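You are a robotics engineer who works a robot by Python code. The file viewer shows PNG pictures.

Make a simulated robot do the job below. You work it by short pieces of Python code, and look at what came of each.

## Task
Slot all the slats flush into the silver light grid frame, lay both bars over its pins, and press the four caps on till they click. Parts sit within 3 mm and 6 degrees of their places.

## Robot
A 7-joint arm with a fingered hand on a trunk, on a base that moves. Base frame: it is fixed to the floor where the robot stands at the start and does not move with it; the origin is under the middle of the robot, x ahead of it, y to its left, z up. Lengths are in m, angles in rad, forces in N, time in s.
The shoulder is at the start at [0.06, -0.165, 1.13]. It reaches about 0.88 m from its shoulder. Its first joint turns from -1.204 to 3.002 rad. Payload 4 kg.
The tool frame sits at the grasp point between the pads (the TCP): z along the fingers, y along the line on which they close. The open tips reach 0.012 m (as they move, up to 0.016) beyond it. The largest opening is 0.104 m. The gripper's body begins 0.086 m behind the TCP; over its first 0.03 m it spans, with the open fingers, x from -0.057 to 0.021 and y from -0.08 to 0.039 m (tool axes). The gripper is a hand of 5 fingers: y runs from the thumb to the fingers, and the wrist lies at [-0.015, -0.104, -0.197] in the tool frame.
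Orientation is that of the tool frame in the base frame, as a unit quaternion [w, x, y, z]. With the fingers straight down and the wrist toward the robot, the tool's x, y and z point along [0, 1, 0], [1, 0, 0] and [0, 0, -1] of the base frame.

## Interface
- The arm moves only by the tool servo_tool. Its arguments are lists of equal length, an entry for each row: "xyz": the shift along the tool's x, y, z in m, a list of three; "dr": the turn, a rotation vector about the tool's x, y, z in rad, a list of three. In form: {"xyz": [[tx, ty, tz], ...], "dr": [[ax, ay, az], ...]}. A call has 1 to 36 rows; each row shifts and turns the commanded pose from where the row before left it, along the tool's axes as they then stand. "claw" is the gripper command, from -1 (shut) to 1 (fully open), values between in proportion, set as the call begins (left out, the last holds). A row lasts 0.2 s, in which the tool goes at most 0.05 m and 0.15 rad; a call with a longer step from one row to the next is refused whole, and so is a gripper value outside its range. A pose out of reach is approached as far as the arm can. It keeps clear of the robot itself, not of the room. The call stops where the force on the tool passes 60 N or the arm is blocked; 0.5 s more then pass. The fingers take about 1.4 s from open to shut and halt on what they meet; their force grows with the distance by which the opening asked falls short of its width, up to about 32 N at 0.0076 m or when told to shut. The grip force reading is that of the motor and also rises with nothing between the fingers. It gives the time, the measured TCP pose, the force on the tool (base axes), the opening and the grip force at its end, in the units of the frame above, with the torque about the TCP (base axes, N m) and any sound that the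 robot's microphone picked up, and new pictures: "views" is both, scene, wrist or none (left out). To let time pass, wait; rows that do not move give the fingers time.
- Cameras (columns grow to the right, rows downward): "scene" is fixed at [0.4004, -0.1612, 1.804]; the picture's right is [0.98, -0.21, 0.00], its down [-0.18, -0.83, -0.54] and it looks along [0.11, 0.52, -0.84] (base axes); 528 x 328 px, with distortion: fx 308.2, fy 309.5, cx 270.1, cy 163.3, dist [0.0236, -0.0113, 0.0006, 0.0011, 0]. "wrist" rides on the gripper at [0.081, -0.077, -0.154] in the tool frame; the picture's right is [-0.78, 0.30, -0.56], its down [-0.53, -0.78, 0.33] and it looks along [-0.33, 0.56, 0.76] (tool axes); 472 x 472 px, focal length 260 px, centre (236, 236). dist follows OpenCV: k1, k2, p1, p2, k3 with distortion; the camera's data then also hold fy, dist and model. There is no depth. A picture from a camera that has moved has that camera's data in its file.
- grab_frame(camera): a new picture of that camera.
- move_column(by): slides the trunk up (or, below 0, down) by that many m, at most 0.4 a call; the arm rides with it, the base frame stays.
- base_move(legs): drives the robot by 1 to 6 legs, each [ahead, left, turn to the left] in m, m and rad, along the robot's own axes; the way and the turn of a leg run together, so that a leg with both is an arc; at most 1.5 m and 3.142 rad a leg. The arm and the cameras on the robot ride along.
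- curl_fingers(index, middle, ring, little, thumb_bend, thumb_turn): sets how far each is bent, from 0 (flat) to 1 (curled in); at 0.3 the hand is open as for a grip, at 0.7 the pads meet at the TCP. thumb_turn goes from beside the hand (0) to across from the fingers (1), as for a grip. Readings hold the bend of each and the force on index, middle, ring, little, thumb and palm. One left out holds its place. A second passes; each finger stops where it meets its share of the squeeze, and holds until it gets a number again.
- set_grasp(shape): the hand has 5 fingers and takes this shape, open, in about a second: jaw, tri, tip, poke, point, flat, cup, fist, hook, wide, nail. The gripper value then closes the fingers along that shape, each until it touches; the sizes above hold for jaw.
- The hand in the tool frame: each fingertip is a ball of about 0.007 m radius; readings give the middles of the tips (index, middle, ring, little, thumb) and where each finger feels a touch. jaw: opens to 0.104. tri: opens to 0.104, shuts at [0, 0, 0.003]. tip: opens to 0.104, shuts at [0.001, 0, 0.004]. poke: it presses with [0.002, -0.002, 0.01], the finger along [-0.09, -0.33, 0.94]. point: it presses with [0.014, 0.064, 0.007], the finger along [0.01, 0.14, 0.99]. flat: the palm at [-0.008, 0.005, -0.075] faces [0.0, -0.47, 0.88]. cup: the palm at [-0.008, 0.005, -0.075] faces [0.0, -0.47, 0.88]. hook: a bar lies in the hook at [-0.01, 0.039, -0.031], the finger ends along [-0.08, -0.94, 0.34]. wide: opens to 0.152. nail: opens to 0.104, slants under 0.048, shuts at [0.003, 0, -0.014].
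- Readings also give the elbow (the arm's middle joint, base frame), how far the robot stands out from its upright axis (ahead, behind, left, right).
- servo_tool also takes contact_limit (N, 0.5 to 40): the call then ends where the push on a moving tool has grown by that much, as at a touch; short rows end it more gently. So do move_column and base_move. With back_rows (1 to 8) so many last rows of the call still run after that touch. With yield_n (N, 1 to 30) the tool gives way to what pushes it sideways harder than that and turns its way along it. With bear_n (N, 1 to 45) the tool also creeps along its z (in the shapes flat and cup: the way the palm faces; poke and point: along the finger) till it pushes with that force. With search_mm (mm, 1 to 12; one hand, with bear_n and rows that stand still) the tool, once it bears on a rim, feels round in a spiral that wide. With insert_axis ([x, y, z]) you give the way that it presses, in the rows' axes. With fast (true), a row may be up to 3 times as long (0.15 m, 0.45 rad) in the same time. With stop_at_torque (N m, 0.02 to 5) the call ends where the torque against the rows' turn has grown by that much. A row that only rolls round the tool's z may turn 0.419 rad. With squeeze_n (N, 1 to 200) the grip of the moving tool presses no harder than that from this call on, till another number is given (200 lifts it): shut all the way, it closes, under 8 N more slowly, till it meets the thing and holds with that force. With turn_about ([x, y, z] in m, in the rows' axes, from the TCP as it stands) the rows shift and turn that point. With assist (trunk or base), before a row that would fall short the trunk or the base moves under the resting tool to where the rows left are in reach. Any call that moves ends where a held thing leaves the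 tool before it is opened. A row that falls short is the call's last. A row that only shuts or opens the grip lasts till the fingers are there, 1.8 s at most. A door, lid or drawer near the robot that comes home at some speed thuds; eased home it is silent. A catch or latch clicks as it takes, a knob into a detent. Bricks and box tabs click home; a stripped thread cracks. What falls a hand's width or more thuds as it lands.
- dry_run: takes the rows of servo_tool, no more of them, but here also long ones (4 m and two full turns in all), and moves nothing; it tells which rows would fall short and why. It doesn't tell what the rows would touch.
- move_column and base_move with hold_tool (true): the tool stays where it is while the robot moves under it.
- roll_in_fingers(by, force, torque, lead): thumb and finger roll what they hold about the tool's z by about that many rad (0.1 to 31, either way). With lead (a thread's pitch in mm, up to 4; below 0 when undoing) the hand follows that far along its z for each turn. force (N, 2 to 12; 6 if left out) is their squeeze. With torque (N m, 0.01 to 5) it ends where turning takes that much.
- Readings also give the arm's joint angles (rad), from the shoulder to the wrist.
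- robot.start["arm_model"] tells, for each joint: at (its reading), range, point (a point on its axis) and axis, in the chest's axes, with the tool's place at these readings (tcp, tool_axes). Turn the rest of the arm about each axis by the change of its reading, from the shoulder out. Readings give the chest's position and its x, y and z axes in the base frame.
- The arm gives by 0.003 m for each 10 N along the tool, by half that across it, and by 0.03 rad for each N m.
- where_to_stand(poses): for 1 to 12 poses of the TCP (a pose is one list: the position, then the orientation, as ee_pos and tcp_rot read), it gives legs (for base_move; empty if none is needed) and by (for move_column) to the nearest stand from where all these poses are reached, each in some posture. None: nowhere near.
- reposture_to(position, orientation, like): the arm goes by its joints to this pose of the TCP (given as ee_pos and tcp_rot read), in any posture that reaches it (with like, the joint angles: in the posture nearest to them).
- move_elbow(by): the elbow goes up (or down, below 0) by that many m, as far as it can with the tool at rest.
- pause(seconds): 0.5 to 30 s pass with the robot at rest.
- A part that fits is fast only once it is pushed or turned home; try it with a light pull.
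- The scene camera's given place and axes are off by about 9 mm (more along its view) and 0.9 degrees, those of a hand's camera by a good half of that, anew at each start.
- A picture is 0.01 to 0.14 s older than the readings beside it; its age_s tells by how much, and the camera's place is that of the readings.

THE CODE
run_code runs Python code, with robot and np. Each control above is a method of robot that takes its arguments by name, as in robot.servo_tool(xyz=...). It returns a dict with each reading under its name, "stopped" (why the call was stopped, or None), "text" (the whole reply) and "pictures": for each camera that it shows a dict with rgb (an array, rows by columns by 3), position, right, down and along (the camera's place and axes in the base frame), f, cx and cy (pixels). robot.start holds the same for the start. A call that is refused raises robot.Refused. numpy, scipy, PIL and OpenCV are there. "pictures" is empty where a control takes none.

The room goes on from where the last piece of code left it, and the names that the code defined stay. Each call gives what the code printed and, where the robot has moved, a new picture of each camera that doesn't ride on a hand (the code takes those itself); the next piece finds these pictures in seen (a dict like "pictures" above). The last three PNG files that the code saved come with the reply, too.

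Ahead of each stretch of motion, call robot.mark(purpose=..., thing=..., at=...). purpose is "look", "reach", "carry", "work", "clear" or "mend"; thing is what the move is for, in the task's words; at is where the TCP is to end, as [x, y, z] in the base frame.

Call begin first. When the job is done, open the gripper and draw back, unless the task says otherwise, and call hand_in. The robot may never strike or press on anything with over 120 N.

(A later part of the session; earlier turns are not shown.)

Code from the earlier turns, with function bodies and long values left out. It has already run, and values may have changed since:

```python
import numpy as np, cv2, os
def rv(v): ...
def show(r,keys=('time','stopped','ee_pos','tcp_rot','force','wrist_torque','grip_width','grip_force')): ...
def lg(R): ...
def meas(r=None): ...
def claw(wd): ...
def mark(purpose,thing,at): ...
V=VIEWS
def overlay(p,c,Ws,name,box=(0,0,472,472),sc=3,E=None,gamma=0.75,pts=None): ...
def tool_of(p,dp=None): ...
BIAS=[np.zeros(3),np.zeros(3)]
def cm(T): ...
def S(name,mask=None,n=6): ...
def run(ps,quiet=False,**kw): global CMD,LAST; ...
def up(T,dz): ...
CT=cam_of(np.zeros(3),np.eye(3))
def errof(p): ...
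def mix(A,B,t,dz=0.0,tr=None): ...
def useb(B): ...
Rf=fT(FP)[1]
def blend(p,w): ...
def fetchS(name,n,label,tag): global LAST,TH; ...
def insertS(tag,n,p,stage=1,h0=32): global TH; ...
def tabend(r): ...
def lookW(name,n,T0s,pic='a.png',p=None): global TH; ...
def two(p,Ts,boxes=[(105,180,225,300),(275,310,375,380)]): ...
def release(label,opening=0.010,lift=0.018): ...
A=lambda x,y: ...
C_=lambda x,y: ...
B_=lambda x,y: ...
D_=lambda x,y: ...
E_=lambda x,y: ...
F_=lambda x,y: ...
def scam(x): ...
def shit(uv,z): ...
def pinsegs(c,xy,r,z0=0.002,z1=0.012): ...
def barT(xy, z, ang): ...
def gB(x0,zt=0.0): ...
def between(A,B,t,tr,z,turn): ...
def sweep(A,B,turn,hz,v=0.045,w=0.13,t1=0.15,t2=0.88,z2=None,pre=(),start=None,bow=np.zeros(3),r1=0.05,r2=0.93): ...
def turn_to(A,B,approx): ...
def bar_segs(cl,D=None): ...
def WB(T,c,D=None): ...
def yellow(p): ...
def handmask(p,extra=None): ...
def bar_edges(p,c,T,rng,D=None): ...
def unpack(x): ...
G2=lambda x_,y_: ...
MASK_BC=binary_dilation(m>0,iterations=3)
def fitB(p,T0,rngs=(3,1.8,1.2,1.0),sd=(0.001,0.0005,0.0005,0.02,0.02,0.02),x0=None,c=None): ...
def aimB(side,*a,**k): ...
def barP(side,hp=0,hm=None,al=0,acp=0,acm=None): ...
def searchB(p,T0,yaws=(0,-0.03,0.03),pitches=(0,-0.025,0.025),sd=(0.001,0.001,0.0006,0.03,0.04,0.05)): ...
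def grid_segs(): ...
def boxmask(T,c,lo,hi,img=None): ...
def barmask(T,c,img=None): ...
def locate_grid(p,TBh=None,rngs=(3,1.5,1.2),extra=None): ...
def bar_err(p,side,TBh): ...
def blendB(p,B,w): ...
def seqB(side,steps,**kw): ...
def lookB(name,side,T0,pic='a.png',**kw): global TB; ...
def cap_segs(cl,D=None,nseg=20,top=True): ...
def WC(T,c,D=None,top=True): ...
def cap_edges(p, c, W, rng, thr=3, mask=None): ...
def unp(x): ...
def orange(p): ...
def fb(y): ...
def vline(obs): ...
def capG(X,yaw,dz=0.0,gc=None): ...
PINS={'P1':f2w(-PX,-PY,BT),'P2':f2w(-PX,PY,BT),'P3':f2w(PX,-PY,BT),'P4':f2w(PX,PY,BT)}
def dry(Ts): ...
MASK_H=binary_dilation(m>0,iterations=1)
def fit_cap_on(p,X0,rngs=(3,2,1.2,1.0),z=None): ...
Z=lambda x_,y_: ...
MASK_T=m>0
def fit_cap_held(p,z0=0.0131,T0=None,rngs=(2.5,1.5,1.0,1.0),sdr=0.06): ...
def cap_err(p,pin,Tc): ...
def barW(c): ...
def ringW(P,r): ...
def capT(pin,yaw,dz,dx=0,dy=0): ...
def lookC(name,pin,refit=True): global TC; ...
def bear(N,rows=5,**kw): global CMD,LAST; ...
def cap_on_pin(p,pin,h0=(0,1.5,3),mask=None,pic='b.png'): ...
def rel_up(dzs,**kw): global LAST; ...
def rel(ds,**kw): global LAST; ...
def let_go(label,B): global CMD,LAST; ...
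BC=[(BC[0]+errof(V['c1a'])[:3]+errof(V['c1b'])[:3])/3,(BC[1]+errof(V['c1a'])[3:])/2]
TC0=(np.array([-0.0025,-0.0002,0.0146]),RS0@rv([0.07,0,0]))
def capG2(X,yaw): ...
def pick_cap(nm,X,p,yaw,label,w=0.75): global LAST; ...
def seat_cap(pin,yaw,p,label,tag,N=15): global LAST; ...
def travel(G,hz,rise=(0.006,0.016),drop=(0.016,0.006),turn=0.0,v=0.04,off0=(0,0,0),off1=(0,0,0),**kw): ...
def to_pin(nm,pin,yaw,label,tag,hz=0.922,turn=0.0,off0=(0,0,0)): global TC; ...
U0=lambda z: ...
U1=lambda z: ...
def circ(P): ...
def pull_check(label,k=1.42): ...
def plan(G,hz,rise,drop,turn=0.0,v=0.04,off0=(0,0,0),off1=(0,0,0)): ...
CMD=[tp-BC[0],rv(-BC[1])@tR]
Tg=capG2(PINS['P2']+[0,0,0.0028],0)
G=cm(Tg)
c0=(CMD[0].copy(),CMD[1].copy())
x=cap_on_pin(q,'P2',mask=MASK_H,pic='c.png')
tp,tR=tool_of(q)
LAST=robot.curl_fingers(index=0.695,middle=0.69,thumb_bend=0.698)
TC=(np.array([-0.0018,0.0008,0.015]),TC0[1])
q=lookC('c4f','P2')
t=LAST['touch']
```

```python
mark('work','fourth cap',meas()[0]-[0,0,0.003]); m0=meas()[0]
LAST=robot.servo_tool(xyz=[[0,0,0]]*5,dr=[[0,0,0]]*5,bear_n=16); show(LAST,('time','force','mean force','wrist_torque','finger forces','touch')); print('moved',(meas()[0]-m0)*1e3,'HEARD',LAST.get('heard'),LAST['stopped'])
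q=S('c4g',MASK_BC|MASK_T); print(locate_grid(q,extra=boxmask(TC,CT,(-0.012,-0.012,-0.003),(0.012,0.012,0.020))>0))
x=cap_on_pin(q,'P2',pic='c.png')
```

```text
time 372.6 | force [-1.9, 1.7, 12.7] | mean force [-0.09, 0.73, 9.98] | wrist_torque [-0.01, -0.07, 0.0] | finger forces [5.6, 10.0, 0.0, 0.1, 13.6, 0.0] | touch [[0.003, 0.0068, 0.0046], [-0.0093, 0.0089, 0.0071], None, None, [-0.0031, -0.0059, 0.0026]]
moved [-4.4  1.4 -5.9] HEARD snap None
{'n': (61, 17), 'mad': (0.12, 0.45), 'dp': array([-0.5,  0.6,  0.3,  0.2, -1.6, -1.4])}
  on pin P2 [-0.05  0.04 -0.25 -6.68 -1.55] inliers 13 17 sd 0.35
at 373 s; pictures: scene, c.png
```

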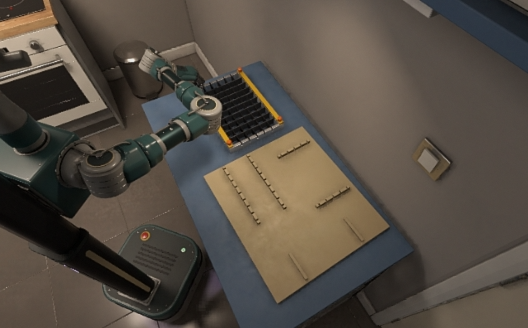

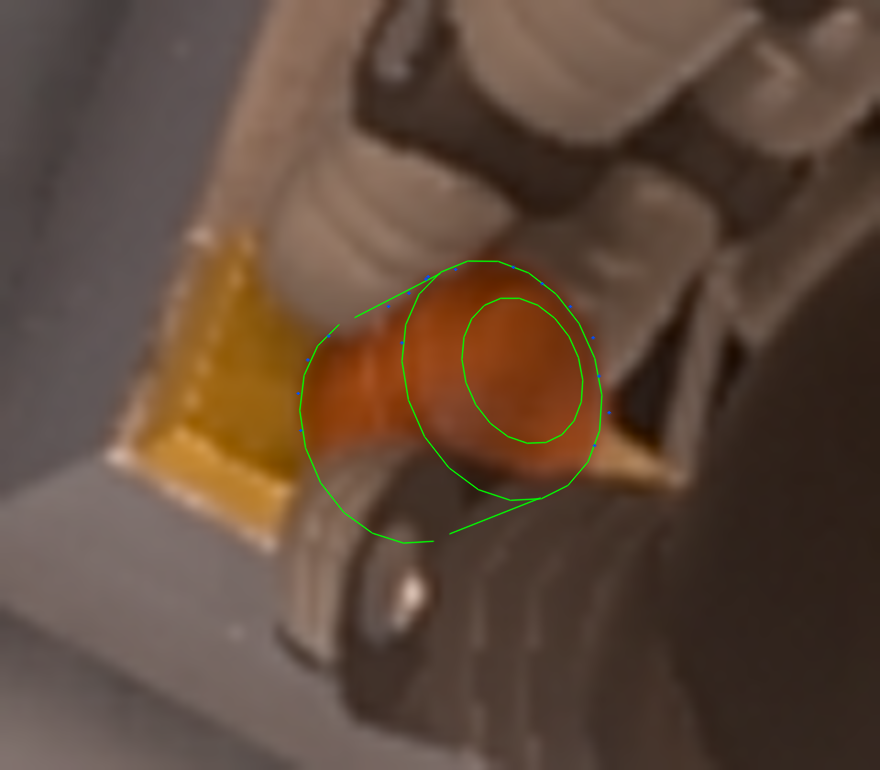

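```python
r=pull_check('fourth cap',k=1.33)
q=S('c4h',MASK_BC|MASK_T); print(locate_grid(q,extra=boxmask(TC,CT,(-0.012,-0.012,-0.003),(0.012,0.012,0.020))>0))
x=cap_on_pin(q,'P2',pic='c.png'); print(LAST['touch'])
```

```text
t 373.9 None moved [ 3.  -2.1  0.2] F [-1.2, 2.6, -0.9] [-1.7, 2.53, -0.29] ff [7.1, 6.9, 0.0, 0.1, 12.3, 0.1] None
{'n': (65, 0), 'mad': (0.14, nan), 'dp': array([-0.4,  0.6, -0.5,  0.2, -0.3, -0.5])}
  on pin P2 [ 0.19  0.26  0.46  3.52 13.04] inliers 16 21 sd 0.35
[[0.0034, 0.0081, 0.0054], [-0.0096, 0.0087, 0.006], None, None, [-0.0023, -0.0058, 0.0028]]
at 374 s; pictures: scene, c.png
```

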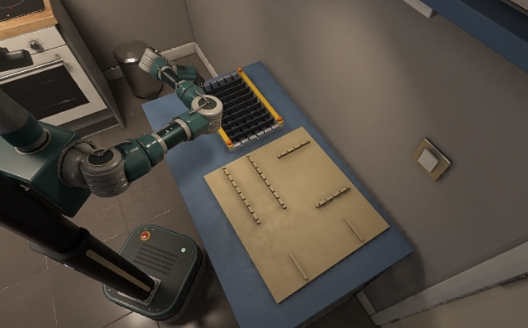

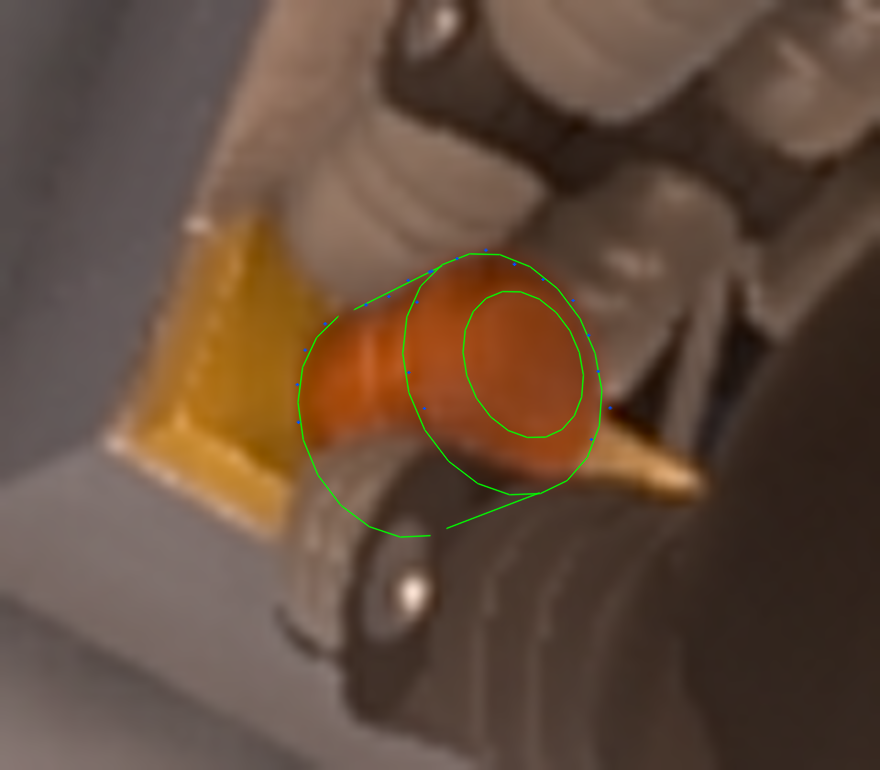

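```python
r=rel([(-0.4,0.6,1.1),(-0.3,0.5,1.0),(0,0,0),(0,0,0),(0,0,0)])
q=S('c4i',MASK_BC|MASK_T); print(locate_grid(q,extra=boxmask(TC,CT,(-0.012,-0.012,-0.003),(0.012,0.012,0.020))>0))
x=cap_on_pin(q,'P2',pic='c.png')
```

```text
t 375.7 None moved [-0.1  2.   6.4] F [-2.0, -1.2, 0.5] [-0.93, -0.2, 0.47] ff [5.0, 7.7, 0.1, 0.0, 12.7, 0.1] pop
{'n': (66, 8), 'mad': (0.14, 0.68), 'dp': array([-0.6,  0.3, -0.4, -0. , -0.4, -0.7])}
  on pin P2 [ 0.28  0.3   1.89 -8.85 12.03] inliers 7 10 sd 0.50
at 376 s; pictures: scene, c.png
```

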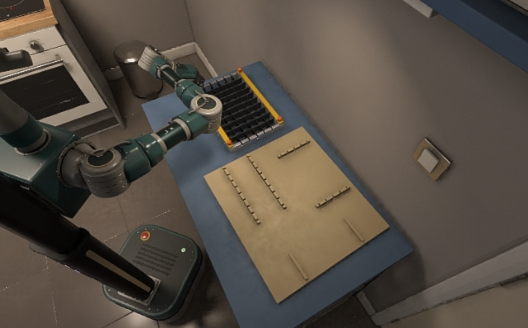

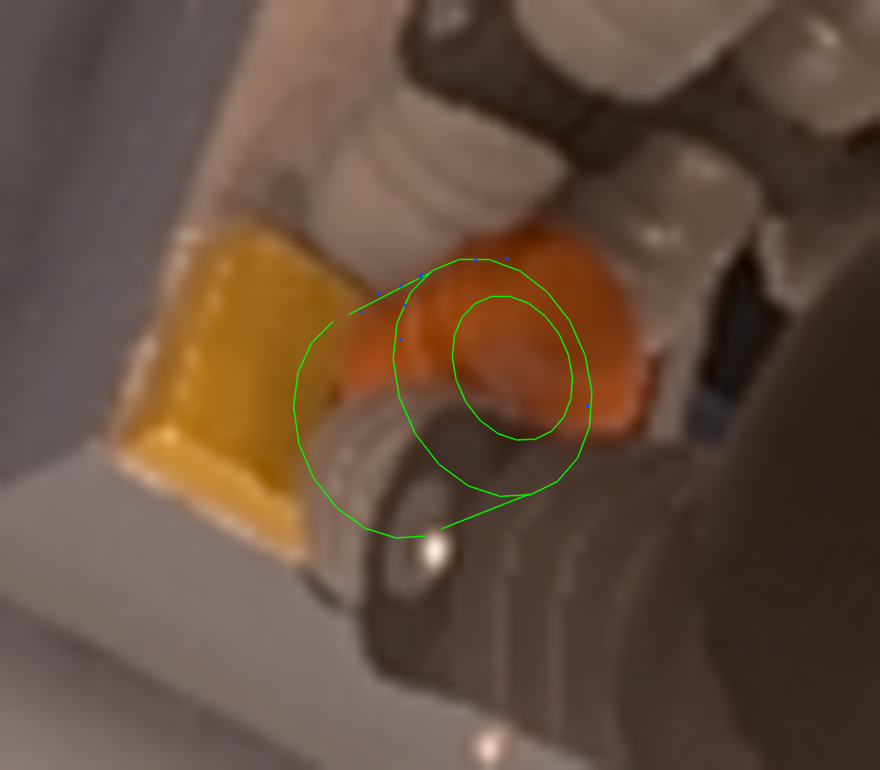

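```python
print(LAST['text'])
for k in ('c1b','c1c','c1d','c1e','c2b','c2c','c2d','c2e','c3b','c3c','c3d','c3e','c3f','c4b','c4c','c4d','c4e','c4f','c4g','c4h','c4i'):
    q=V[k]; pin={'1':'P1','2':'P3','3':'P4','4':'P2'}[k[1]]; tp,tR=tool_of(q); r_=q['r']
    print(k,r_.get('time'),'pin in tool',np.round((PINS[pin]-tp)@tR*1e3,1),'tool over pin',np.round(Rf.T@(tp-PINS[pin])*1e3,1),'ee',np.round(Rf.T@(np.array(r_['ee_pos'])-PINS[pin])*1e3,1),'F',r_.get('force'),r_.get('mean force'),'T',r_.get('wrist_torque'),r_.get('finger forces'))
```

```text
time: 375.7
ee_pos: [0.2727, 0.864, 0.8804]
tcp_rot: [0.021, 0.574, 0.818, 0.028]
force: [-2.0, -1.2, 0.5]
mean force: [-0.93, -0.2, 0.47]
wrist_torque: [-0.01, 0.03, 0.01]
grip_width: 0.0067
grip_force: 12.6
shape: fingers
bend: [0.66, 0.63, 0.57, 0.58, 0.68, 1.0]
finger forces: [5.0, 7.7, 0.1, 0.0, 12.7, 0.1]
fingertips: [[0.0053, 0.0098, 0.0044], [-0.0095, 0.0133, 0.0063], [-0.0278, 0.0242, 0.0003], [-0.0424, 0.025, -0.0125], [-0.0009, -0.0098, 0.0032]]
touch: [[0.0025, 0.0079, 0.0038], [-0.0092, 0.0095, 0.0051], -, -, [-0.0034, -0.0053, 0.0029]]
joint angles: [1.333, 0.382, -1.408, 1.552, 0.639, -1.792, 1.723]
elbow: [0.326, 0.5356, 1.0542]
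joints allow a turn about the tool's z of: [1.745, -3.316]
trunk travel left (down, up): [-0.623, 0.287]
robot x, y, heading: [-0.0973, 0.3526, 1.037]
stands out: [0.666, 0.24, 0.24, 0.344]
chest position: [-0.0936, 0.354, 1.1278]
chest axes: [[0.5109, 0.8597, -0.0027], [-0.8597, 0.5109, 0.0015], [0.0026, 0.0016, 1.0]]
heard: pop
c1b 289.1 pin in tool [-2.5 -0.4 15.5] tool over pin [-0.9  2.8 15.5] ee [ 1.4  3.2 14.8] F [-1.8, 0.5, 1.6] None T [0.0, -0.02, 0.0] [4.2, 7.2, 0.0, 0.0, 10.3, 0.0]
c1c 290.6 pin in tool [-2.7 -0.8 12.6] tool over pin [-0.3  2.8 12.5] ee [ 1.7  2.8 12.5] F [-3.9, 0.9, 14.4] [-2.6, 1.3, 11.08] T [-0.11, -0.08, 0.02] [5.0, 16.2, 0.1, 0.0, 15.0, 0.0]
c1d 291.7 pin in tool [-2.9  1.1 13.4] tool over pin [-2.2  3.2 13.3] ee [-1.3  2.9 13.1] F [-6.4, -0.7, 4.1] [-6.53, -0.88, 4.42] T [0.02, -0.06, 0.02] [4.2, 13.9, 0.0, 0.0, 16.7, 0.1]
c1e 292.6 pin in tool [-2.9  2.3 14.5] tool over pin [-3.4  3.2 14.2] ee [-1.2  3.7 15. ] F [-3.6, -0.6, -3.5] [-3.44, -0.07, -3.69] T [-0.04, -0.05, -0.01] [4.7, 10.1, 0.0, 0.0, 14.3, 0.1]
c2b 305.6 pin in tool [-4.7 -0.8 17.6] tool over pin [-1.   4.9 17.6] ee [-0.   5.3 17.3] F [0.4, 2.3, 1.6] None T [-0.01, 0.01, 0.01] [5.5, 7.5, 0.1, 0.0, 10.1, 0.0]
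c2c 306.8 pin in tool [-5.2 -1.2 14.4] tool over pin [-0.4  5.3 14.4] ee [ 1.1  4.8 14.2] F [-4.1, 0.7, 13.3] [-2.3, 1.57, 9.83] T [-0.05, 0.03, 0.01] [6.0, 7.4, 0.1, 0.0, 13.0, 0.1]
c2d 308.3 pin in tool [-4.2  0.2 15.8] tool over pin [-1.8  4.4 15.7] ee [-0.3  4.2 16. ] F [0.2, 0.3, 0.5] [1.02, 2.28, 0.95] T [0.02, -0.04, 0.05] [0.1, 7.2, 0.0, 0.0, 7.2, 0.0]
c2e 309.6 pin in tool [-5.1  0.2 17.4] tool over pin [-2.   5.3 17.2] ee [-1.1  6.1 17.2] F [0.9, -0.1, -2.9] [1.46, 0.9, -2.64] T [0.0, 0.0, 0.03] [3.6, 7.4, 0.0, 0.0, 9.2, 0.0]
c3b 325.6 pin in tool [-4.2 -2.  26.2] tool over pin [ 0.1  3.5 26.4] ee [ 0.9  2.1 25.3] F [-1.5, 0.8, 0.4] None T [0.0, -0.01, -0.01] [4.8, 5.3, 0.1, 0.0, 9.3, 0.0]
c3c 343.6 pin in tool [-3.3 -0.9 18.1] tool over pin [-0.6  2.7 18.3] ee [-0.5  1.7 18.2] F [-0.9, -1.2, 5.8] [-0.71, -0.48, 3.35] T [0.03, -0.01, 0.01] [5.1, 6.5, 0.0, 0.0, 9.3, 0.0]
c3d 344.8 pin in tool [-3.7 -1.3 15.6] tool over pin [-0.3  3.2 15.8] ee [-0.9  2.9 14.6] F [-0.5, -0.8, 14.2] [-0.46, -0.17, 10.43] T [0.01, -0.05, 0.02] [5.6, 7.8, 0.1, 0.0, 11.4, 0.0]
c3e 346.1 pin in tool [-3.7 -0.6 17.7] tool over pin [-0.9  3.1 17.8] ee [-0.8  3.2 18.2] F [1.3, 0.9, -1.4] [-0.02, 1.07, -0.68] T [0.03, -0.04, 0.0] [5.0, 6.0, 0.1, 0.1, 7.9, 0.0]
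c3f 347.2 pin in tool [-3.8 -0.9 18.3] tool over pin [-0.6  3.2 18.4] ee [ 0.3  2.4 18.2] F [-1.5, -1.1, -6.3] [-1.07, -0.94, -5.51] T [-0.01, -0.05, -0.01] [4.1, 4.3, 0.1, 0.0, 8.5, 0.1]
c4b 365.7 pin in tool [-5.1  1.2 17.8] tool over pin [-2.6  4.4 17.8] ee [-1.2  4.8 17.4] F [1.3, -0.8, 0.5] None T [0.01, -0.02, 0.02] [1.3, 7.5, 0.1, 0.0, 6.0, 0.0]
c4c 367.2 pin in tool [-5.8 -0.2 11.9] tool over pin [-0.8  5.3 12.1] ee [-0.6  3.8 11.4] F [0.3, -2.1, 13.5] [1.06, -2.0, 9.39] T [-0.13, -0.09, -0.02] [1.3, 14.4, 0.1, 0.0, 8.4, 0.0]
c4d 368.5 pin in tool [-6.3  0.  13.9] tool over pin [-1.   5.7 14.2] ee [ 0.2  5.2 14.6] F [-0.6, 0.2, -0.3] None T [-0.03, -0.01, 0.03] [1.4, 4.2, 0.0, 0.1, 4.7, 0.0]
c4e 369.8 pin in tool [-1.6  1.2 17.2] tool over pin [-2.4  1.6 17. ] ee [-2.5  0.5 17.2] F [0.3, 0.4, -0.2] None T [0.02, 0.0, 0.01] [0.0, 0.0, 0.0, 0.1, 0.1, 0.1]
c4f 371.1 pin in tool [-2.  -0.6 17.8] tool over pin [-0.7  2.  17.8] ee [ 1.1  2.1 17.9] F [1.6, 0.8, 0.7] [1.26, 0.62, 0.97] T [-0.01, -0.01, -0.03] [5.7, 7.7, 0.1, 0.1, 11.1, 0.0]
c4g 372.6 pin in tool [-4.7  1.8 11.7] tool over pin [-2.7  4.7 11.6] ee [-2.6  4.9 12. ] F [-1.9, 1.7, 12.7] [-0.09, 0.73, 9.98] T [-0.01, -0.07, 0.0] [5.6, 10.0, 0.0, 0.1, 13.6, 0.0]
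c4h 373.9 pin in tool [-3.3  0.3 12.5] tool over pin [-1.2  3.3 12.5] ee [-0.5  1.9 12.2] F [-1.2, 2.6, -0.9] [-1.7, 2.53, -0.29] T [0.02, -0.03, 0.02] [7.1, 6.9, 0.0, 0.1, 12.3, 0.1]
c4i 375.7 pin in tool [-4.3 -0.5 18.6] tool over pin [-0.8  4.3 18.6] ee [ 0.1  3.8 18.6] F [-2.0, -1.2, 0.5] [-0.93, -0.2, 0.47] T [-0.01, 0.03, 0.01] [5.0, 7.7, 0.1, 0.0, 12.7, 0.1]
at 376 s; pictures: none, as the robot has not moved
```

```python
print([j['range'] for j in robot.start['arm_model']['joints']] if 'joints' in robot.start['arm_model'] else robot.start['arm_model'])
for k in ('c4b','c4c','c4d','c4e','c4f','c4g','c4h','c4i'): print(k,V[k]['r']['joint angles'],V[k]['r']['chest position'],V[k]['r']['chest axes'][2],V[k]['r']['trunk travel left (down, up)'])
q=V['c4i']; x=cap_on_pin(q,'P2',h0=(5,6.5,8),pic='c.png'); tp,tR=tool_of(q)
z0=(PINS['P2']+Rf@x[:3]-tp)@tR; print(z0*1e3)
Tc,E=fit_cap_held(q,T0=(z0,tR.T@Rf@(TC0[1].T@TC0[1]) if False else TC0[1]),sdr=0.04); overlay(q,CT,[WC(Tc,CT)],'a.png',box=(190,245,280,325),sc=9,E=E); cap_err(q,'P2',Tc)
```

```text
{'at': [1.44688, 0.43843, -0.8608, 1.50779, 0.85032, -1.77517, 0.7367], 'range': [[-1.15192, 2.96706], [-0.40143, 2.56563], [-2.56563, 2.56563], [0.03491, 2.51327], [-2.86234, 2.86234], [-2.00713, 2.00713], [-3.00197, 3.00197]], 'point': [[0.0564, -0.0928, 0.0003], [0.0564, -0.1628, 0.0004], [0.148, -0.2061, -0.0106], [0.3699, -0.2935, -0.0243], [0.4338, -0.2353, 0.0342], [0.5326, -0.0917, 0.1645], [0.5659, -0.0918, 0.1207]], 'axis': [[0.0, -1.0, 0.002], [-0.1205, -0.0019, -0.9927], [0.8988, -0.4248, -0.1082], [-0.1834, -0.5886, 0.7873], [0.454, 0.6597, 0.599], [0.5343, -0.7395, 0.4095], [0.6061, -0.0025, -0.7954]], 'slides': [False, False, False, False, False, False, False], 'tcp': [0.6381, -0.0773, -0.0322], 'tool_axes':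 [[0.0001, 1.0, -0.003], [1.0, -0.0001, 0.0054], [0.0054, -0.003, -1.0]]}
c4b [1.333, 0.405, -1.422, 1.588, 0.632, -1.766, 1.768] [-0.094, 0.3539, 1.1273] [0.0032, 0.0016, 1.0] [-0.622, 0.288]
c4c [1.321, 0.4, -1.426, 1.573, 0.616, -1.751, 1.768] [-0.0942, 0.3529, 1.1276] [0.0021, 0.0, 1.0] [-0.622, 0.288]
c4d [1.321, 0.405, -1.415, 1.58, 0.623, -1.756, 1.765] [-0.0935, 0.3545, 1.128] [0.0031, 0.0018, 1.0] [-0.623, 0.287]
c4e [1.335, 0.391, -1.419, 1.566, 0.644, -1.791, 1.733] [-0.0936, 0.3545, 1.128] [0.003, 0.0018, 1.0] [-0.623, 0.287]
c4f [1.337, 0.391, -1.419, 1.564, 0.642, -1.789, 1.733] [-0.0933, 0.3548, 1.128] [0.0032, 0.0021, 1.0] [-0.623, 0.287]
c4g [1.323, 0.387, -1.421, 1.552, 0.627, -1.773, 1.737] [-0.0955, 0.3526, 1.1272] [0.0014, 0.0008, 1.0] [-0.623, 0.287]
c4h [1.326, 0.389, -1.414, 1.56, 0.635, -1.785, 1.728] [-0.0937, 0.356, 1.1282] [0.0031, 0.0029, 1.0] [-0.623, 0.287]
c4i [1.333, 0.382, -1.408, 1.552, 0.639, -1.792, 1.723] [-0.0936, 0.354, 1.1278] [0.0026, 0.0016, 1.0] [-0.623, 0.287]
  on pin P2 [  0.51   0.52   8.29 -18.76  16.09] inliers 13 17 sd 0.34
[-3.7745  0.5986 10.3418]
  cap pos [-4.06  0.91 10.29] rot(roll,pitch,yaw) [50.9 96.4  3.4] 19 mad 0.17 [ 0.22  0.28  0.38 29.24 20.01]
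  CAP underside x 0.82 y 0.24 height over bar 8.37 | lean x -19 y 99
at 376 s; pictures: c.png, a.png
```

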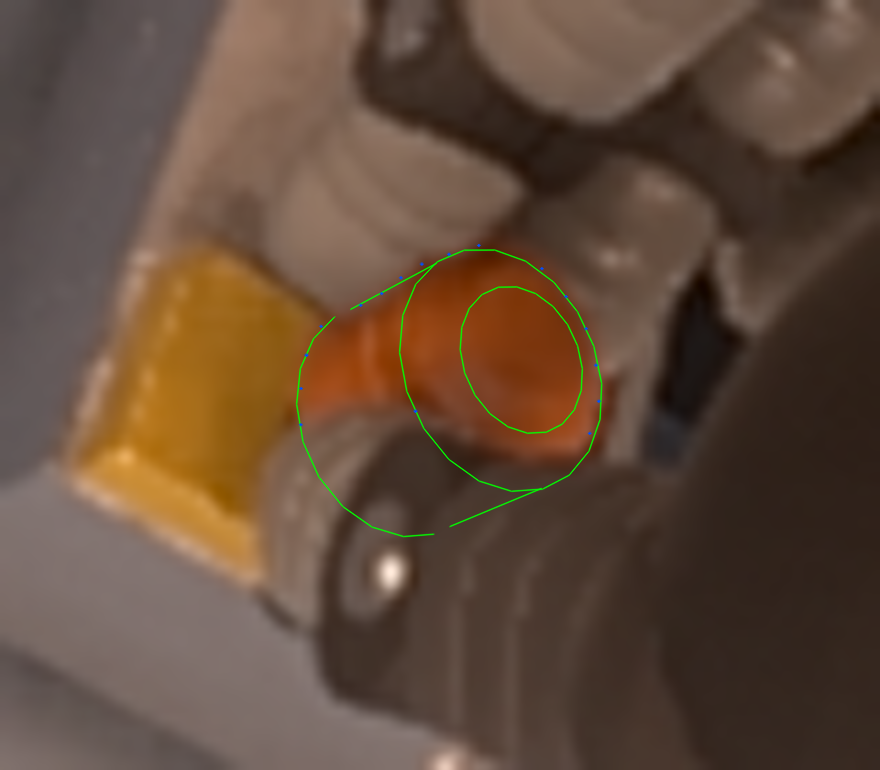

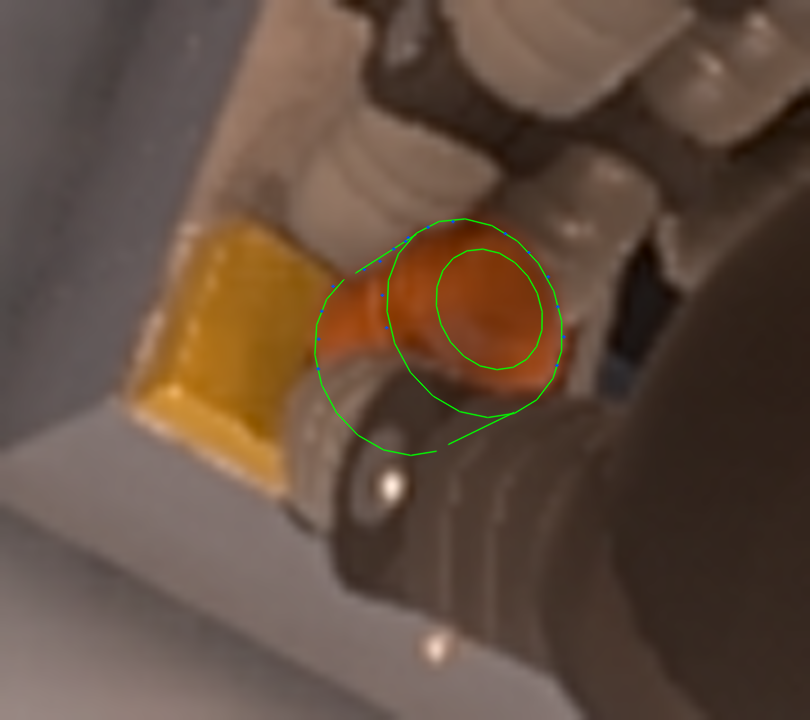

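```python
TC=Tc; tp,tR=tool_of(V['c4i']); useb(BC); CMD=[tp-BC[0],rv(-BC[1])@tR]
mark('mend','fourth cap',tp+[0,0,0.009]); c0=(CMD[0].copy(),CMD[1].copy())
r=run([up(c0,0.004),up(c0,0.009)]); print(r.get('heard'),r['fingertips'],r['touch'])
q=lookC('c4j','P2'); t=LAST['touch']; print(circ([t[0],t[1],t[4]]))
```

```text
t 376.4 stop - | ee [0.2716 0.8652 0.8878] err [-0.5  1.7 -1.8] [ 3.  0. -5.] F [0.1, 0.4, 0.1] T [0.01, -0.03, -0.03] w 0.0062 gf 13.1 ff [5.8, 8.3, 0.0, 0.0, 11.8, 0.2] 
None [[0.0053, 0.0098, 0.0044], [-0.0095, 0.0133, 0.0063], [-0.0278, 0.0242, 0.0003], [-0.0424, 0.025, -0.0125], [-0.0009, -0.0098, 0.0032]] [[0.0023, 0.0093, 0.0039], [-0.009, 0.0097, 0.0048], None, None, [-0.0023, -0.0051, 0.0025]]
  cap pos [-4.33  1.35 10.16] rot(roll,pitch,yaw) [ 25.5 123.6   5.3] 16 mad 0.24 [ 0.2   0.27  0.39 25.93 18.99]
  {'n': (70, 11), 'mad': (0.15, 0.34), 'dp': array([-0.3,  0.4,  0.3,  0.2, -1.1, -0.7])}
  CAP underside x 0.13 y 0.60 height over bar 16.12 | lean x -46 y 126
  err [-1.7  0.9 -1.7  3.3 -1.2 -5.5]
[-3.6  3.2  8.4]
at 376 s; pictures: scene, b.png
```

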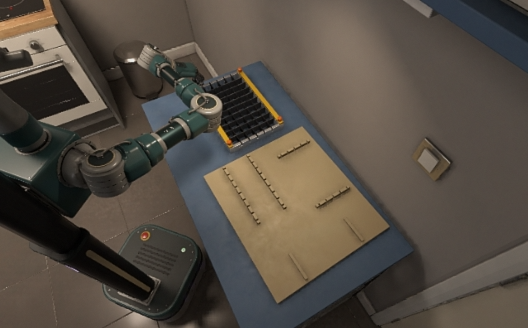

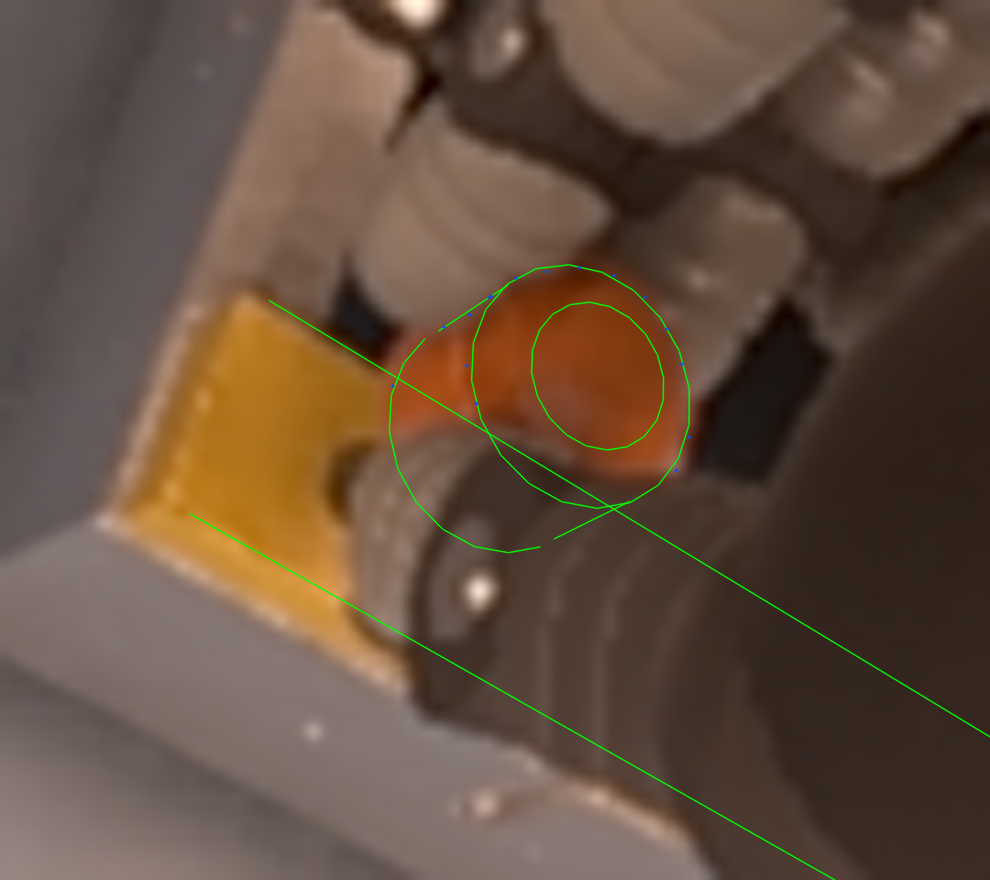

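```python
TC=q['TC']; tp,tR=tool_of(q); ce=q['ce']
BIAS[0]=np.array([-1.2,1.05,-0.3])*1e-3; BIAS[1]=errof(q)[3:]
T_=lambda z:(tp+Rf@np.array([-0.3-ce[0],0.15-ce[1],z-ce[2]])*1e-3,tR)
mark('mend','fourth cap',T_(4.6)[0])
r=run([cm(T_(z)) for z in (12.5,10,8,6.2,4.6)],contact_limit=5); print(r.get('heard'),r['touch'])
q=lookC('c4k','P2')
```

```text
t 377.8 stop - | ee [0.2706 0.8637 0.8764] err [-0.7  1.  -0.3] [ 3.  0. -5.] F [-0.3, -0.8, 0.0] T [0.02, 0.02, -0.02] w 0.0061 gf 13.0 ff [5.6, 8.1, 0.0, 0.1, 12.1, 0.1] 
None [[0.0021, 0.0089, 0.0042], [-0.0096, 0.0095, 0.0059], None, None, [-0.0016, -0.0054, 0.0031]]
  cap pos [-5.1   1.39 10.08] rot(roll,pitch,yaw) [ 28.1 187.2   5.9] 17 mad 0.28 [ 0.17  0.26  0.39 29.02 17.49]
  {'n': (67, 12), 'mad': (0.14, 0.46), 'dp': array([-0.5,  0.6, -0.1,  0.1, -0.7, -0.3])}
  CAP underside x -0.81 y -0.54 height over bar 4.79 | lean x -42 y 189
  err [-1.7  1.  -0.2  2.3 -0.4 -6. ]
at 378 s; pictures: scene, b.png
```

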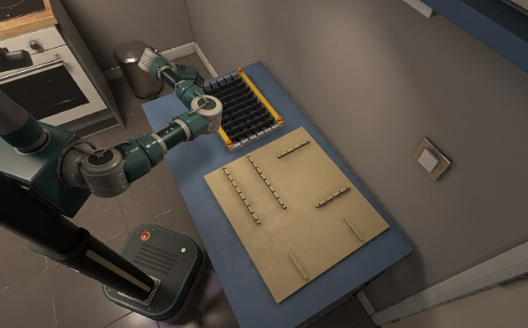

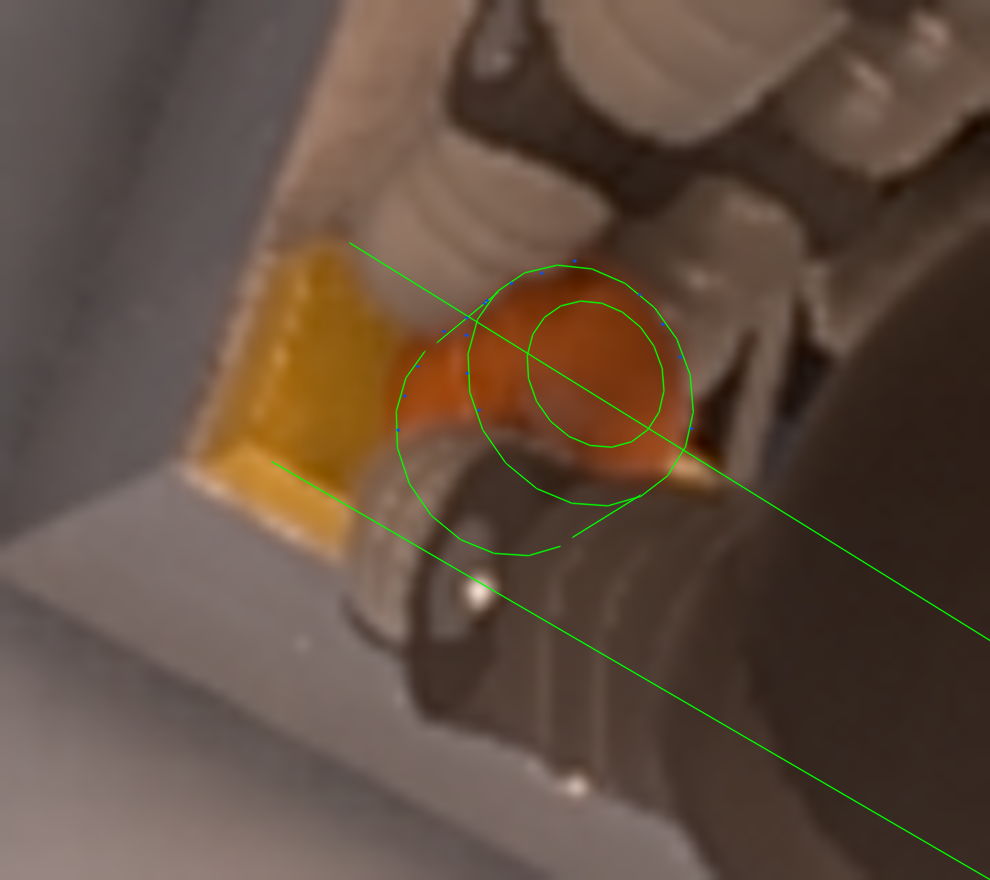

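```python
BIAS[0]=np.array([-1.8,0.8,-1.3])*1e-3; BIAS[1]=errof(q)[3:]
Tg=capG2(PINS['P2']+[0,0,0.0022+0.0024],0); G=cm(Tg); c0=(CMD[0].copy(),CMD[1].copy()); print(Rf.T@(G[0]-c0[0])*1e3,lg(G[1]@c0[1].T)*1e3)
mark('mend','fourth cap',Tg[0])
r=run([c0,c0,mix(c0,G,0.5),G],claw=claw(0.025),squeeze_n=32); print(r.get('heard'))
q=S('c4l',MASK_H); print(locate_grid(q,extra=boxmask(TC0,CT,(-0.012,-0.012,-0.003),(0.012,0.012,0.020))>0))
x=cap_on_pin(q,'P2',mask=MASK_H,pic='c.png'); tp,tR=tool_of(q)
print('to go',Rf.T@(Tg[0]-tp)*1e3,lg(Tg[1]@tR.T)*1e3,'cap in tool',(PINS['P2']+Rf@x[:3]-tp)@tR*1e3)
```

```text
[ 2.2149 -1.9694  5.5498] [ 2.9682  1.4335 -2.0848]
t 379.1 stop - | ee [0.2739 0.8625 0.8814] err [-0.2  0.9 -0.9] [ 0. -1. -3.] F [0.5, 0.6, -0.2] T [0.0, 0.0, 0.0] w 0.0254 gf 0.1 ff [0.0, 0.0, 0.0, 0.1, 0.0, 0.0] 
None
{'n': (70, 0), 'mad': (0.14, nan), 'dp': array([-0. ,  0.8, -0.1,  0.4, -0.5, -0.3])}
  on pin P2 [  0.42   0.55   2.21 -13.01   6.02] inliers 24 31 sd 0.34
to go [-1.3151  0.0884  0.3234] [ 2.0515  0.5652 -2.3874] cap in tool [-1.8257 -1.2349 16.6059]
at 379 s; pictures: scene, c.png
```

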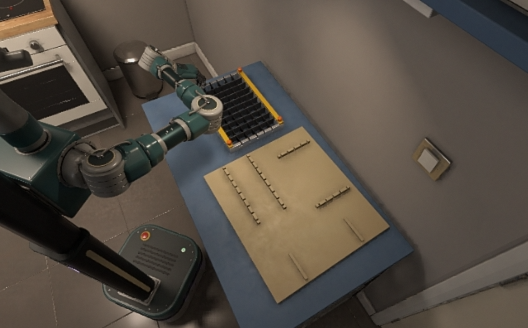

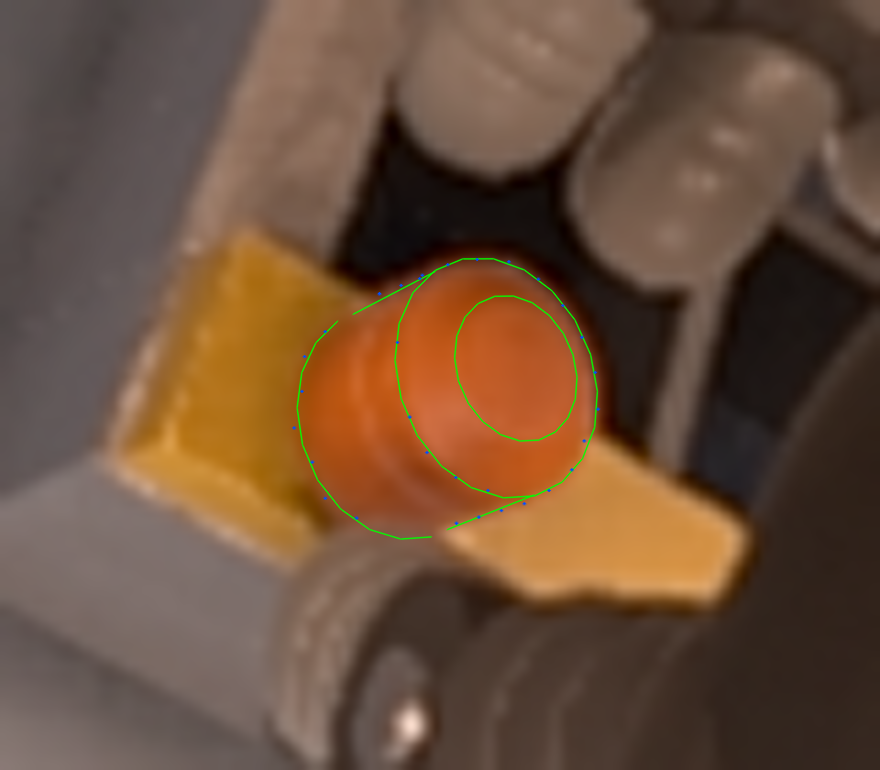

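```python
LAST=robot.curl_fingers(index=0.705,middle=0.70,thumb_bend=0.705); show(LAST,('time','force','mean force','finger forces','fingertips','touch','bend','grip_width'))
t=LAST['touch']; print(circ([t[0],t[1],t[4]]))
TC=(np.array([-0.0018,-0.0008,0.0166]),TC0[1])
q=S('c4m',MASK_BC|MASK_T); print(locate_grid(q,extra=boxmask(TC,CT,(-0.012,-0.012,-0.003),(0.012,0.012,0.020))>0))
x=cap_on_pin(q,'P2',pic='c.png'); tp,tR=tool_of(q); print('pin in tool',(PINS['P2']-tp)@tR*1e3)
```

```text
time 380.3 | force [-0.3, 1.5, 3.8] | mean force [-0.02, 0.44, 1.97] | finger forces [5.6, 6.4, 0.0, 0.1, 11.4, 0.1] | fingertips [[0.0056, 0.0081, 0.0051], [-0.0135, 0.0079, 0.0059], [-0.0287, 0.0274, 0.0007], [-0.0425, 0.0287, -0.0124], [0.0007, -0.011, 0.0042]] | touch [[0.0031, 0.0056, 0.0074], [-0.0097, 0.0055, 0.0086], None, None, [0.0003, -0.0069, 0.0061]] | bend [0.67, 0.67, 0.54, 0.55, 0.69, 1.0] | grip_width 0.0047
[-3.3  0.5  8.2]
{'n': (72, 5), 'mad': (0.18, 0.77), 'dp': array([-0.2, -0.3,  0.2,  0.1, -0.7, -0.5])}
  on pin P2 [ 0.23  0.25  1.53 -4.46  3.94] inliers 9 11 sd 0.38
pin in tool [-3.0149 -1.6125 21.9347]
at 380 s; pictures: scene, c.png
```

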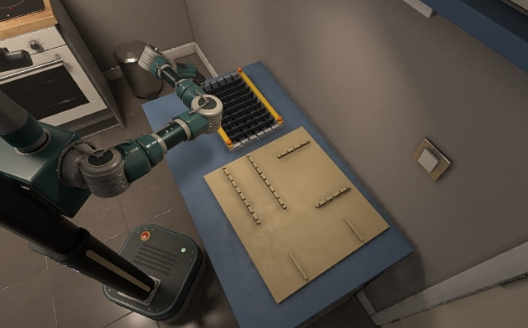

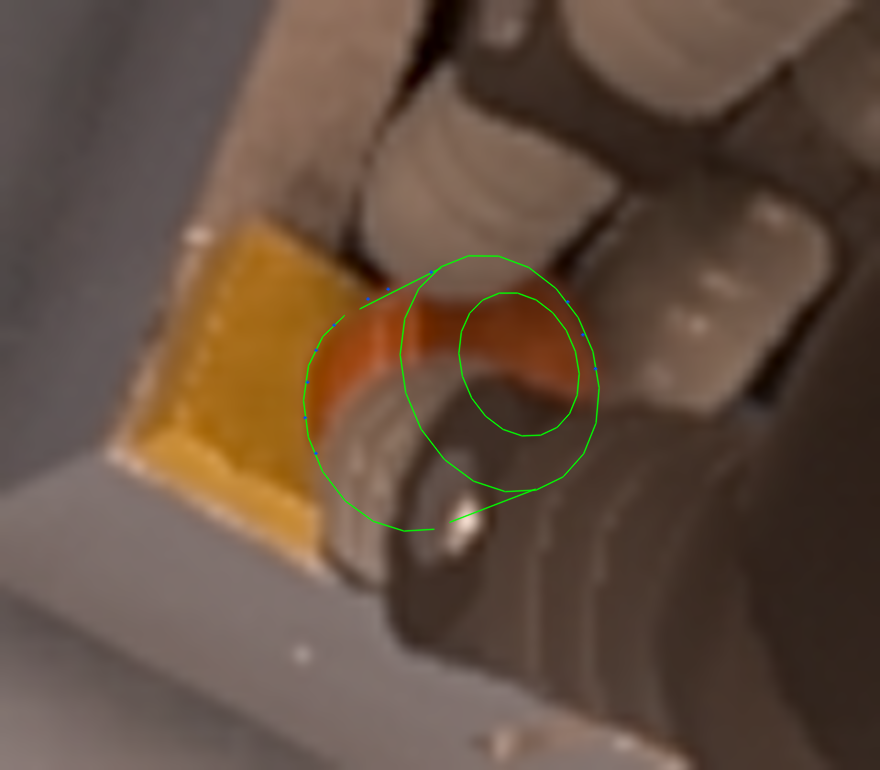

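```python
mark('work','fourth cap',meas()[0]-[0,0,0.003]); m0=meas()[0]
LAST=robot.servo_tool(xyz=[[0,0,0]]*5,dr=[[0,0,0]]*5,bear_n=16); show(LAST,('time','force','mean force','wrist_torque','finger forces','fingertips','touch')); print('moved',(meas()[0]-m0)*1e3,'HEARD',LAST.get('heard'),LAST['stopped'])
q=S('c4n',MASK_BC|MASK_T); print(locate_grid(q,extra=boxmask(TC,CT,(-0.012,-0.012,-0.003),(0.012,0.012,0.020))>0))
x=cap_on_pin(q,'P2',pic='c.png'); tp,tR=tool_of(q); print('pin in tool',(PINS['P2']-tp)@tR*1e3)
```

```text
time 381.8 | force [0.9, 1.9, 16.1] | mean force [-0.38, 0.79, 12.61] | wrist_torque [-0.03, -0.05, -0.03] | finger forces [8.1, 11.1, 0.0, 0.0, 12.4, 0.1] | fingertips [[0.006, 0.0047, 0.0042], [-0.013, 0.0071, 0.0061], [-0.0287, 0.0274, 0.0007], [-0.0425, 0.0287, -0.0124], [-0.0016, -0.0144, 0.0055]] | touch [[0.0032, 0.0031, 0.007], [-0.0095, 0.0051, 0.0068], None, None, [-0.002, -0.0088, 0.0063]]
moved [ 0.9  1.9 -1.9] HEARD snap None
{'n': (67, 4), 'mad': (0.17, 0.72), 'dp': array([-0.4,  0.1, -0. ,  0.3, -0.9, -1.1])}
  on pin P2 [ 0.14  0.17 -0.32 -2.75  2.56] inliers 8 8 sd 0.39
pin in tool [-4.2557 -3.3463 19.782 ]
at 382 s; pictures: scene, c.png
```

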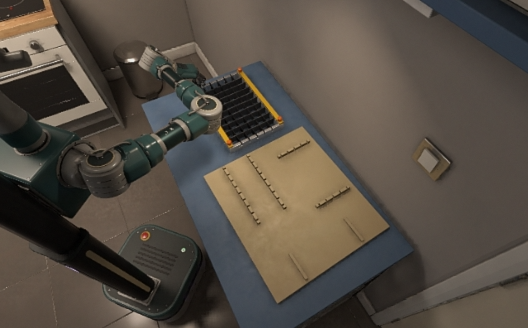

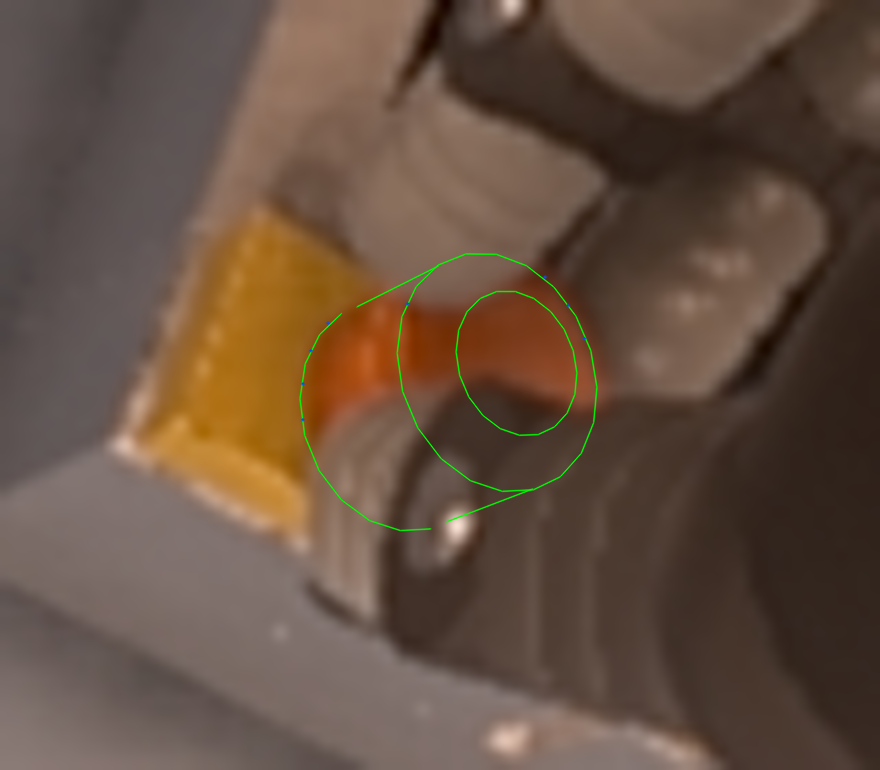

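```python
mark('work','fourth cap',meas()[0]+[0,0,0.002])
r=rel([(0,0.3,4),(0,0.3,3.6),(0,0.1,2.4),(0,0,0),(0,0,0),(0,0,0)])
def lookP(name,pin,mask=None):
    q=S(name,MASK_BC|MASK_T if mask is None else mask); print(locate_grid(q,extra=boxmask(TC,CT,(-0.012,-0.012,-0.003),(0.012,0.012,0.020))>0))
    x=cap_on_pin(q,pin,pic='c.png',mask=mask); tp,tR=tool_of(q); print('pin in tool',(PINS[pin]-tp)@tR*1e3,LAST['touch'],LAST['fingertips'],LAST['chest axes'][2]); return q
q=lookP('c4o','P2')
```

```text
t 383.1 None moved [-1.5 -1.2  2.9] F [-2.6, 0.5, 2.6] [-2.67, 0.48, 2.88] ff [3.1, 6.6, 0.1, 0.1, 10.2, 0.0] None
{'n': (69, 0), 'mad': (0.17, nan), 'dp': array([-0.3,  0.6, -0.3,  0.4, -0.5, -0.5])}
  on pin P2 [0.04 0.04 0.69 2.57 1.  ] inliers 4 9 sd 0.49
pin in tool [-4.5566 -1.2484 22.9366] [[0.0008, 0.0042, 0.0103], [-0.01, 0.0069, 0.0117], None, None, [-0.0058, -0.006, 0.0085]] [[0.005, 0.0041, 0.0036], [-0.0129, 0.0086, 0.0063], [-0.0287, 0.0274, 0.0007], [-0.0425, 0.0287, -0.0124], [-0.0058, -0.0058, 0.0012]] [0.0023, 0.0016, 1.0]
at 383 s; pictures: scene, c.png
```

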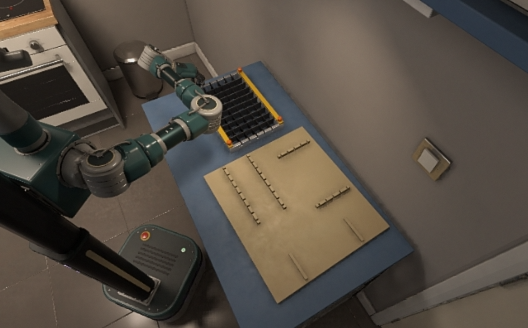

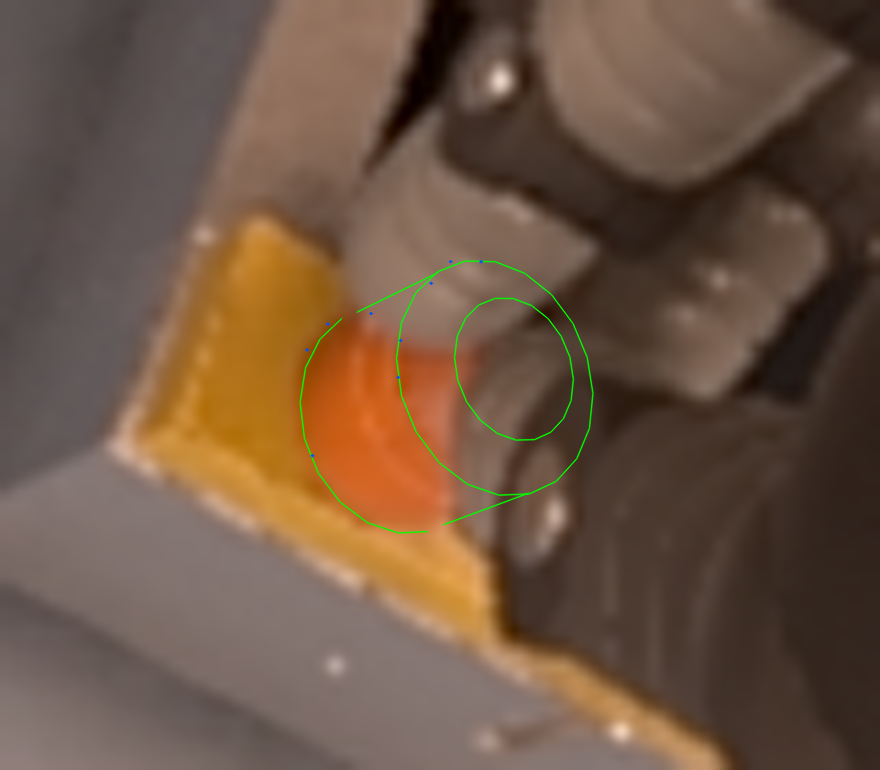

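```python
tp,tR=tool_of(q); Fm=np.array(LAST['mean force'])
BIAS[0]=np.array([-1.2,1.0,-0.3])*1e-3
CMD=[tp-Fm/2.2e3-np.array([-1.2,1.0,-1.3])*1e-3,rv(-BIAS[1])@tR]
Tg=capG2(PINS['P2']+[0,0,0.0004],0); G=cm(Tg); c0=(CMD[0].copy(),CMD[1].copy()); print(Rf.T@(G[0]-c0[0])*1e3,lg(G[1]@c0[1].T)*1e3)
mark('reach','fourth cap',Tg[0])
r=run([c0,c0,c0,mix(c0,G,0.5),G],claw=claw(0.025),squeeze_n=22); print(r.get('heard'))
q=lookP('c4p','P2',MASK_H)
```

```text
[-1.4273 -1.3767 -7.6915] [-3.8963  2.5668 -4.0424]
t 384.6 stop - | ee [0.273  0.8613 0.8759] err [-0.5 -0.1 -1.2] [  0.  -1. -10.] F [-0.2, -0.4, -0.1] T [-0.04, -0.01, 0.01] w 0.0284 gf 0.0 ff [0.0, 0.0, 0.0, 0.1, 0.0, 0.0] 
None
{'n': (72, 16), 'mad': (0.13, 0.54), 'dp': array([-0.8, -0.1, -0.1,  0. , -1.3, -1.8])}
  on pin P2 [ 0.14  0.39  0.68 -1.67 -1.59] inliers 19 29 sd 0.39
Traceback (most recent call last):
  File "code219", line 7, in <module>
    q=lookP('c4p','P2',MASK_H)
  File "code218", line 5, in lookP
    x=cap_on_pin(q,pin,pic='c.png',mask=mask); tp,tR=tool_of(q); print('pin in tool',(PINS[pin]-tp)@tR*1e3,LAST['touch'],LAST['fingertips'],LAST['chest axes'][2]); return q
                                                                                                           ~~~~^^^^^^^^^
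KeyError: 'touch'
at 385 s; pictures: scene, c.png
```

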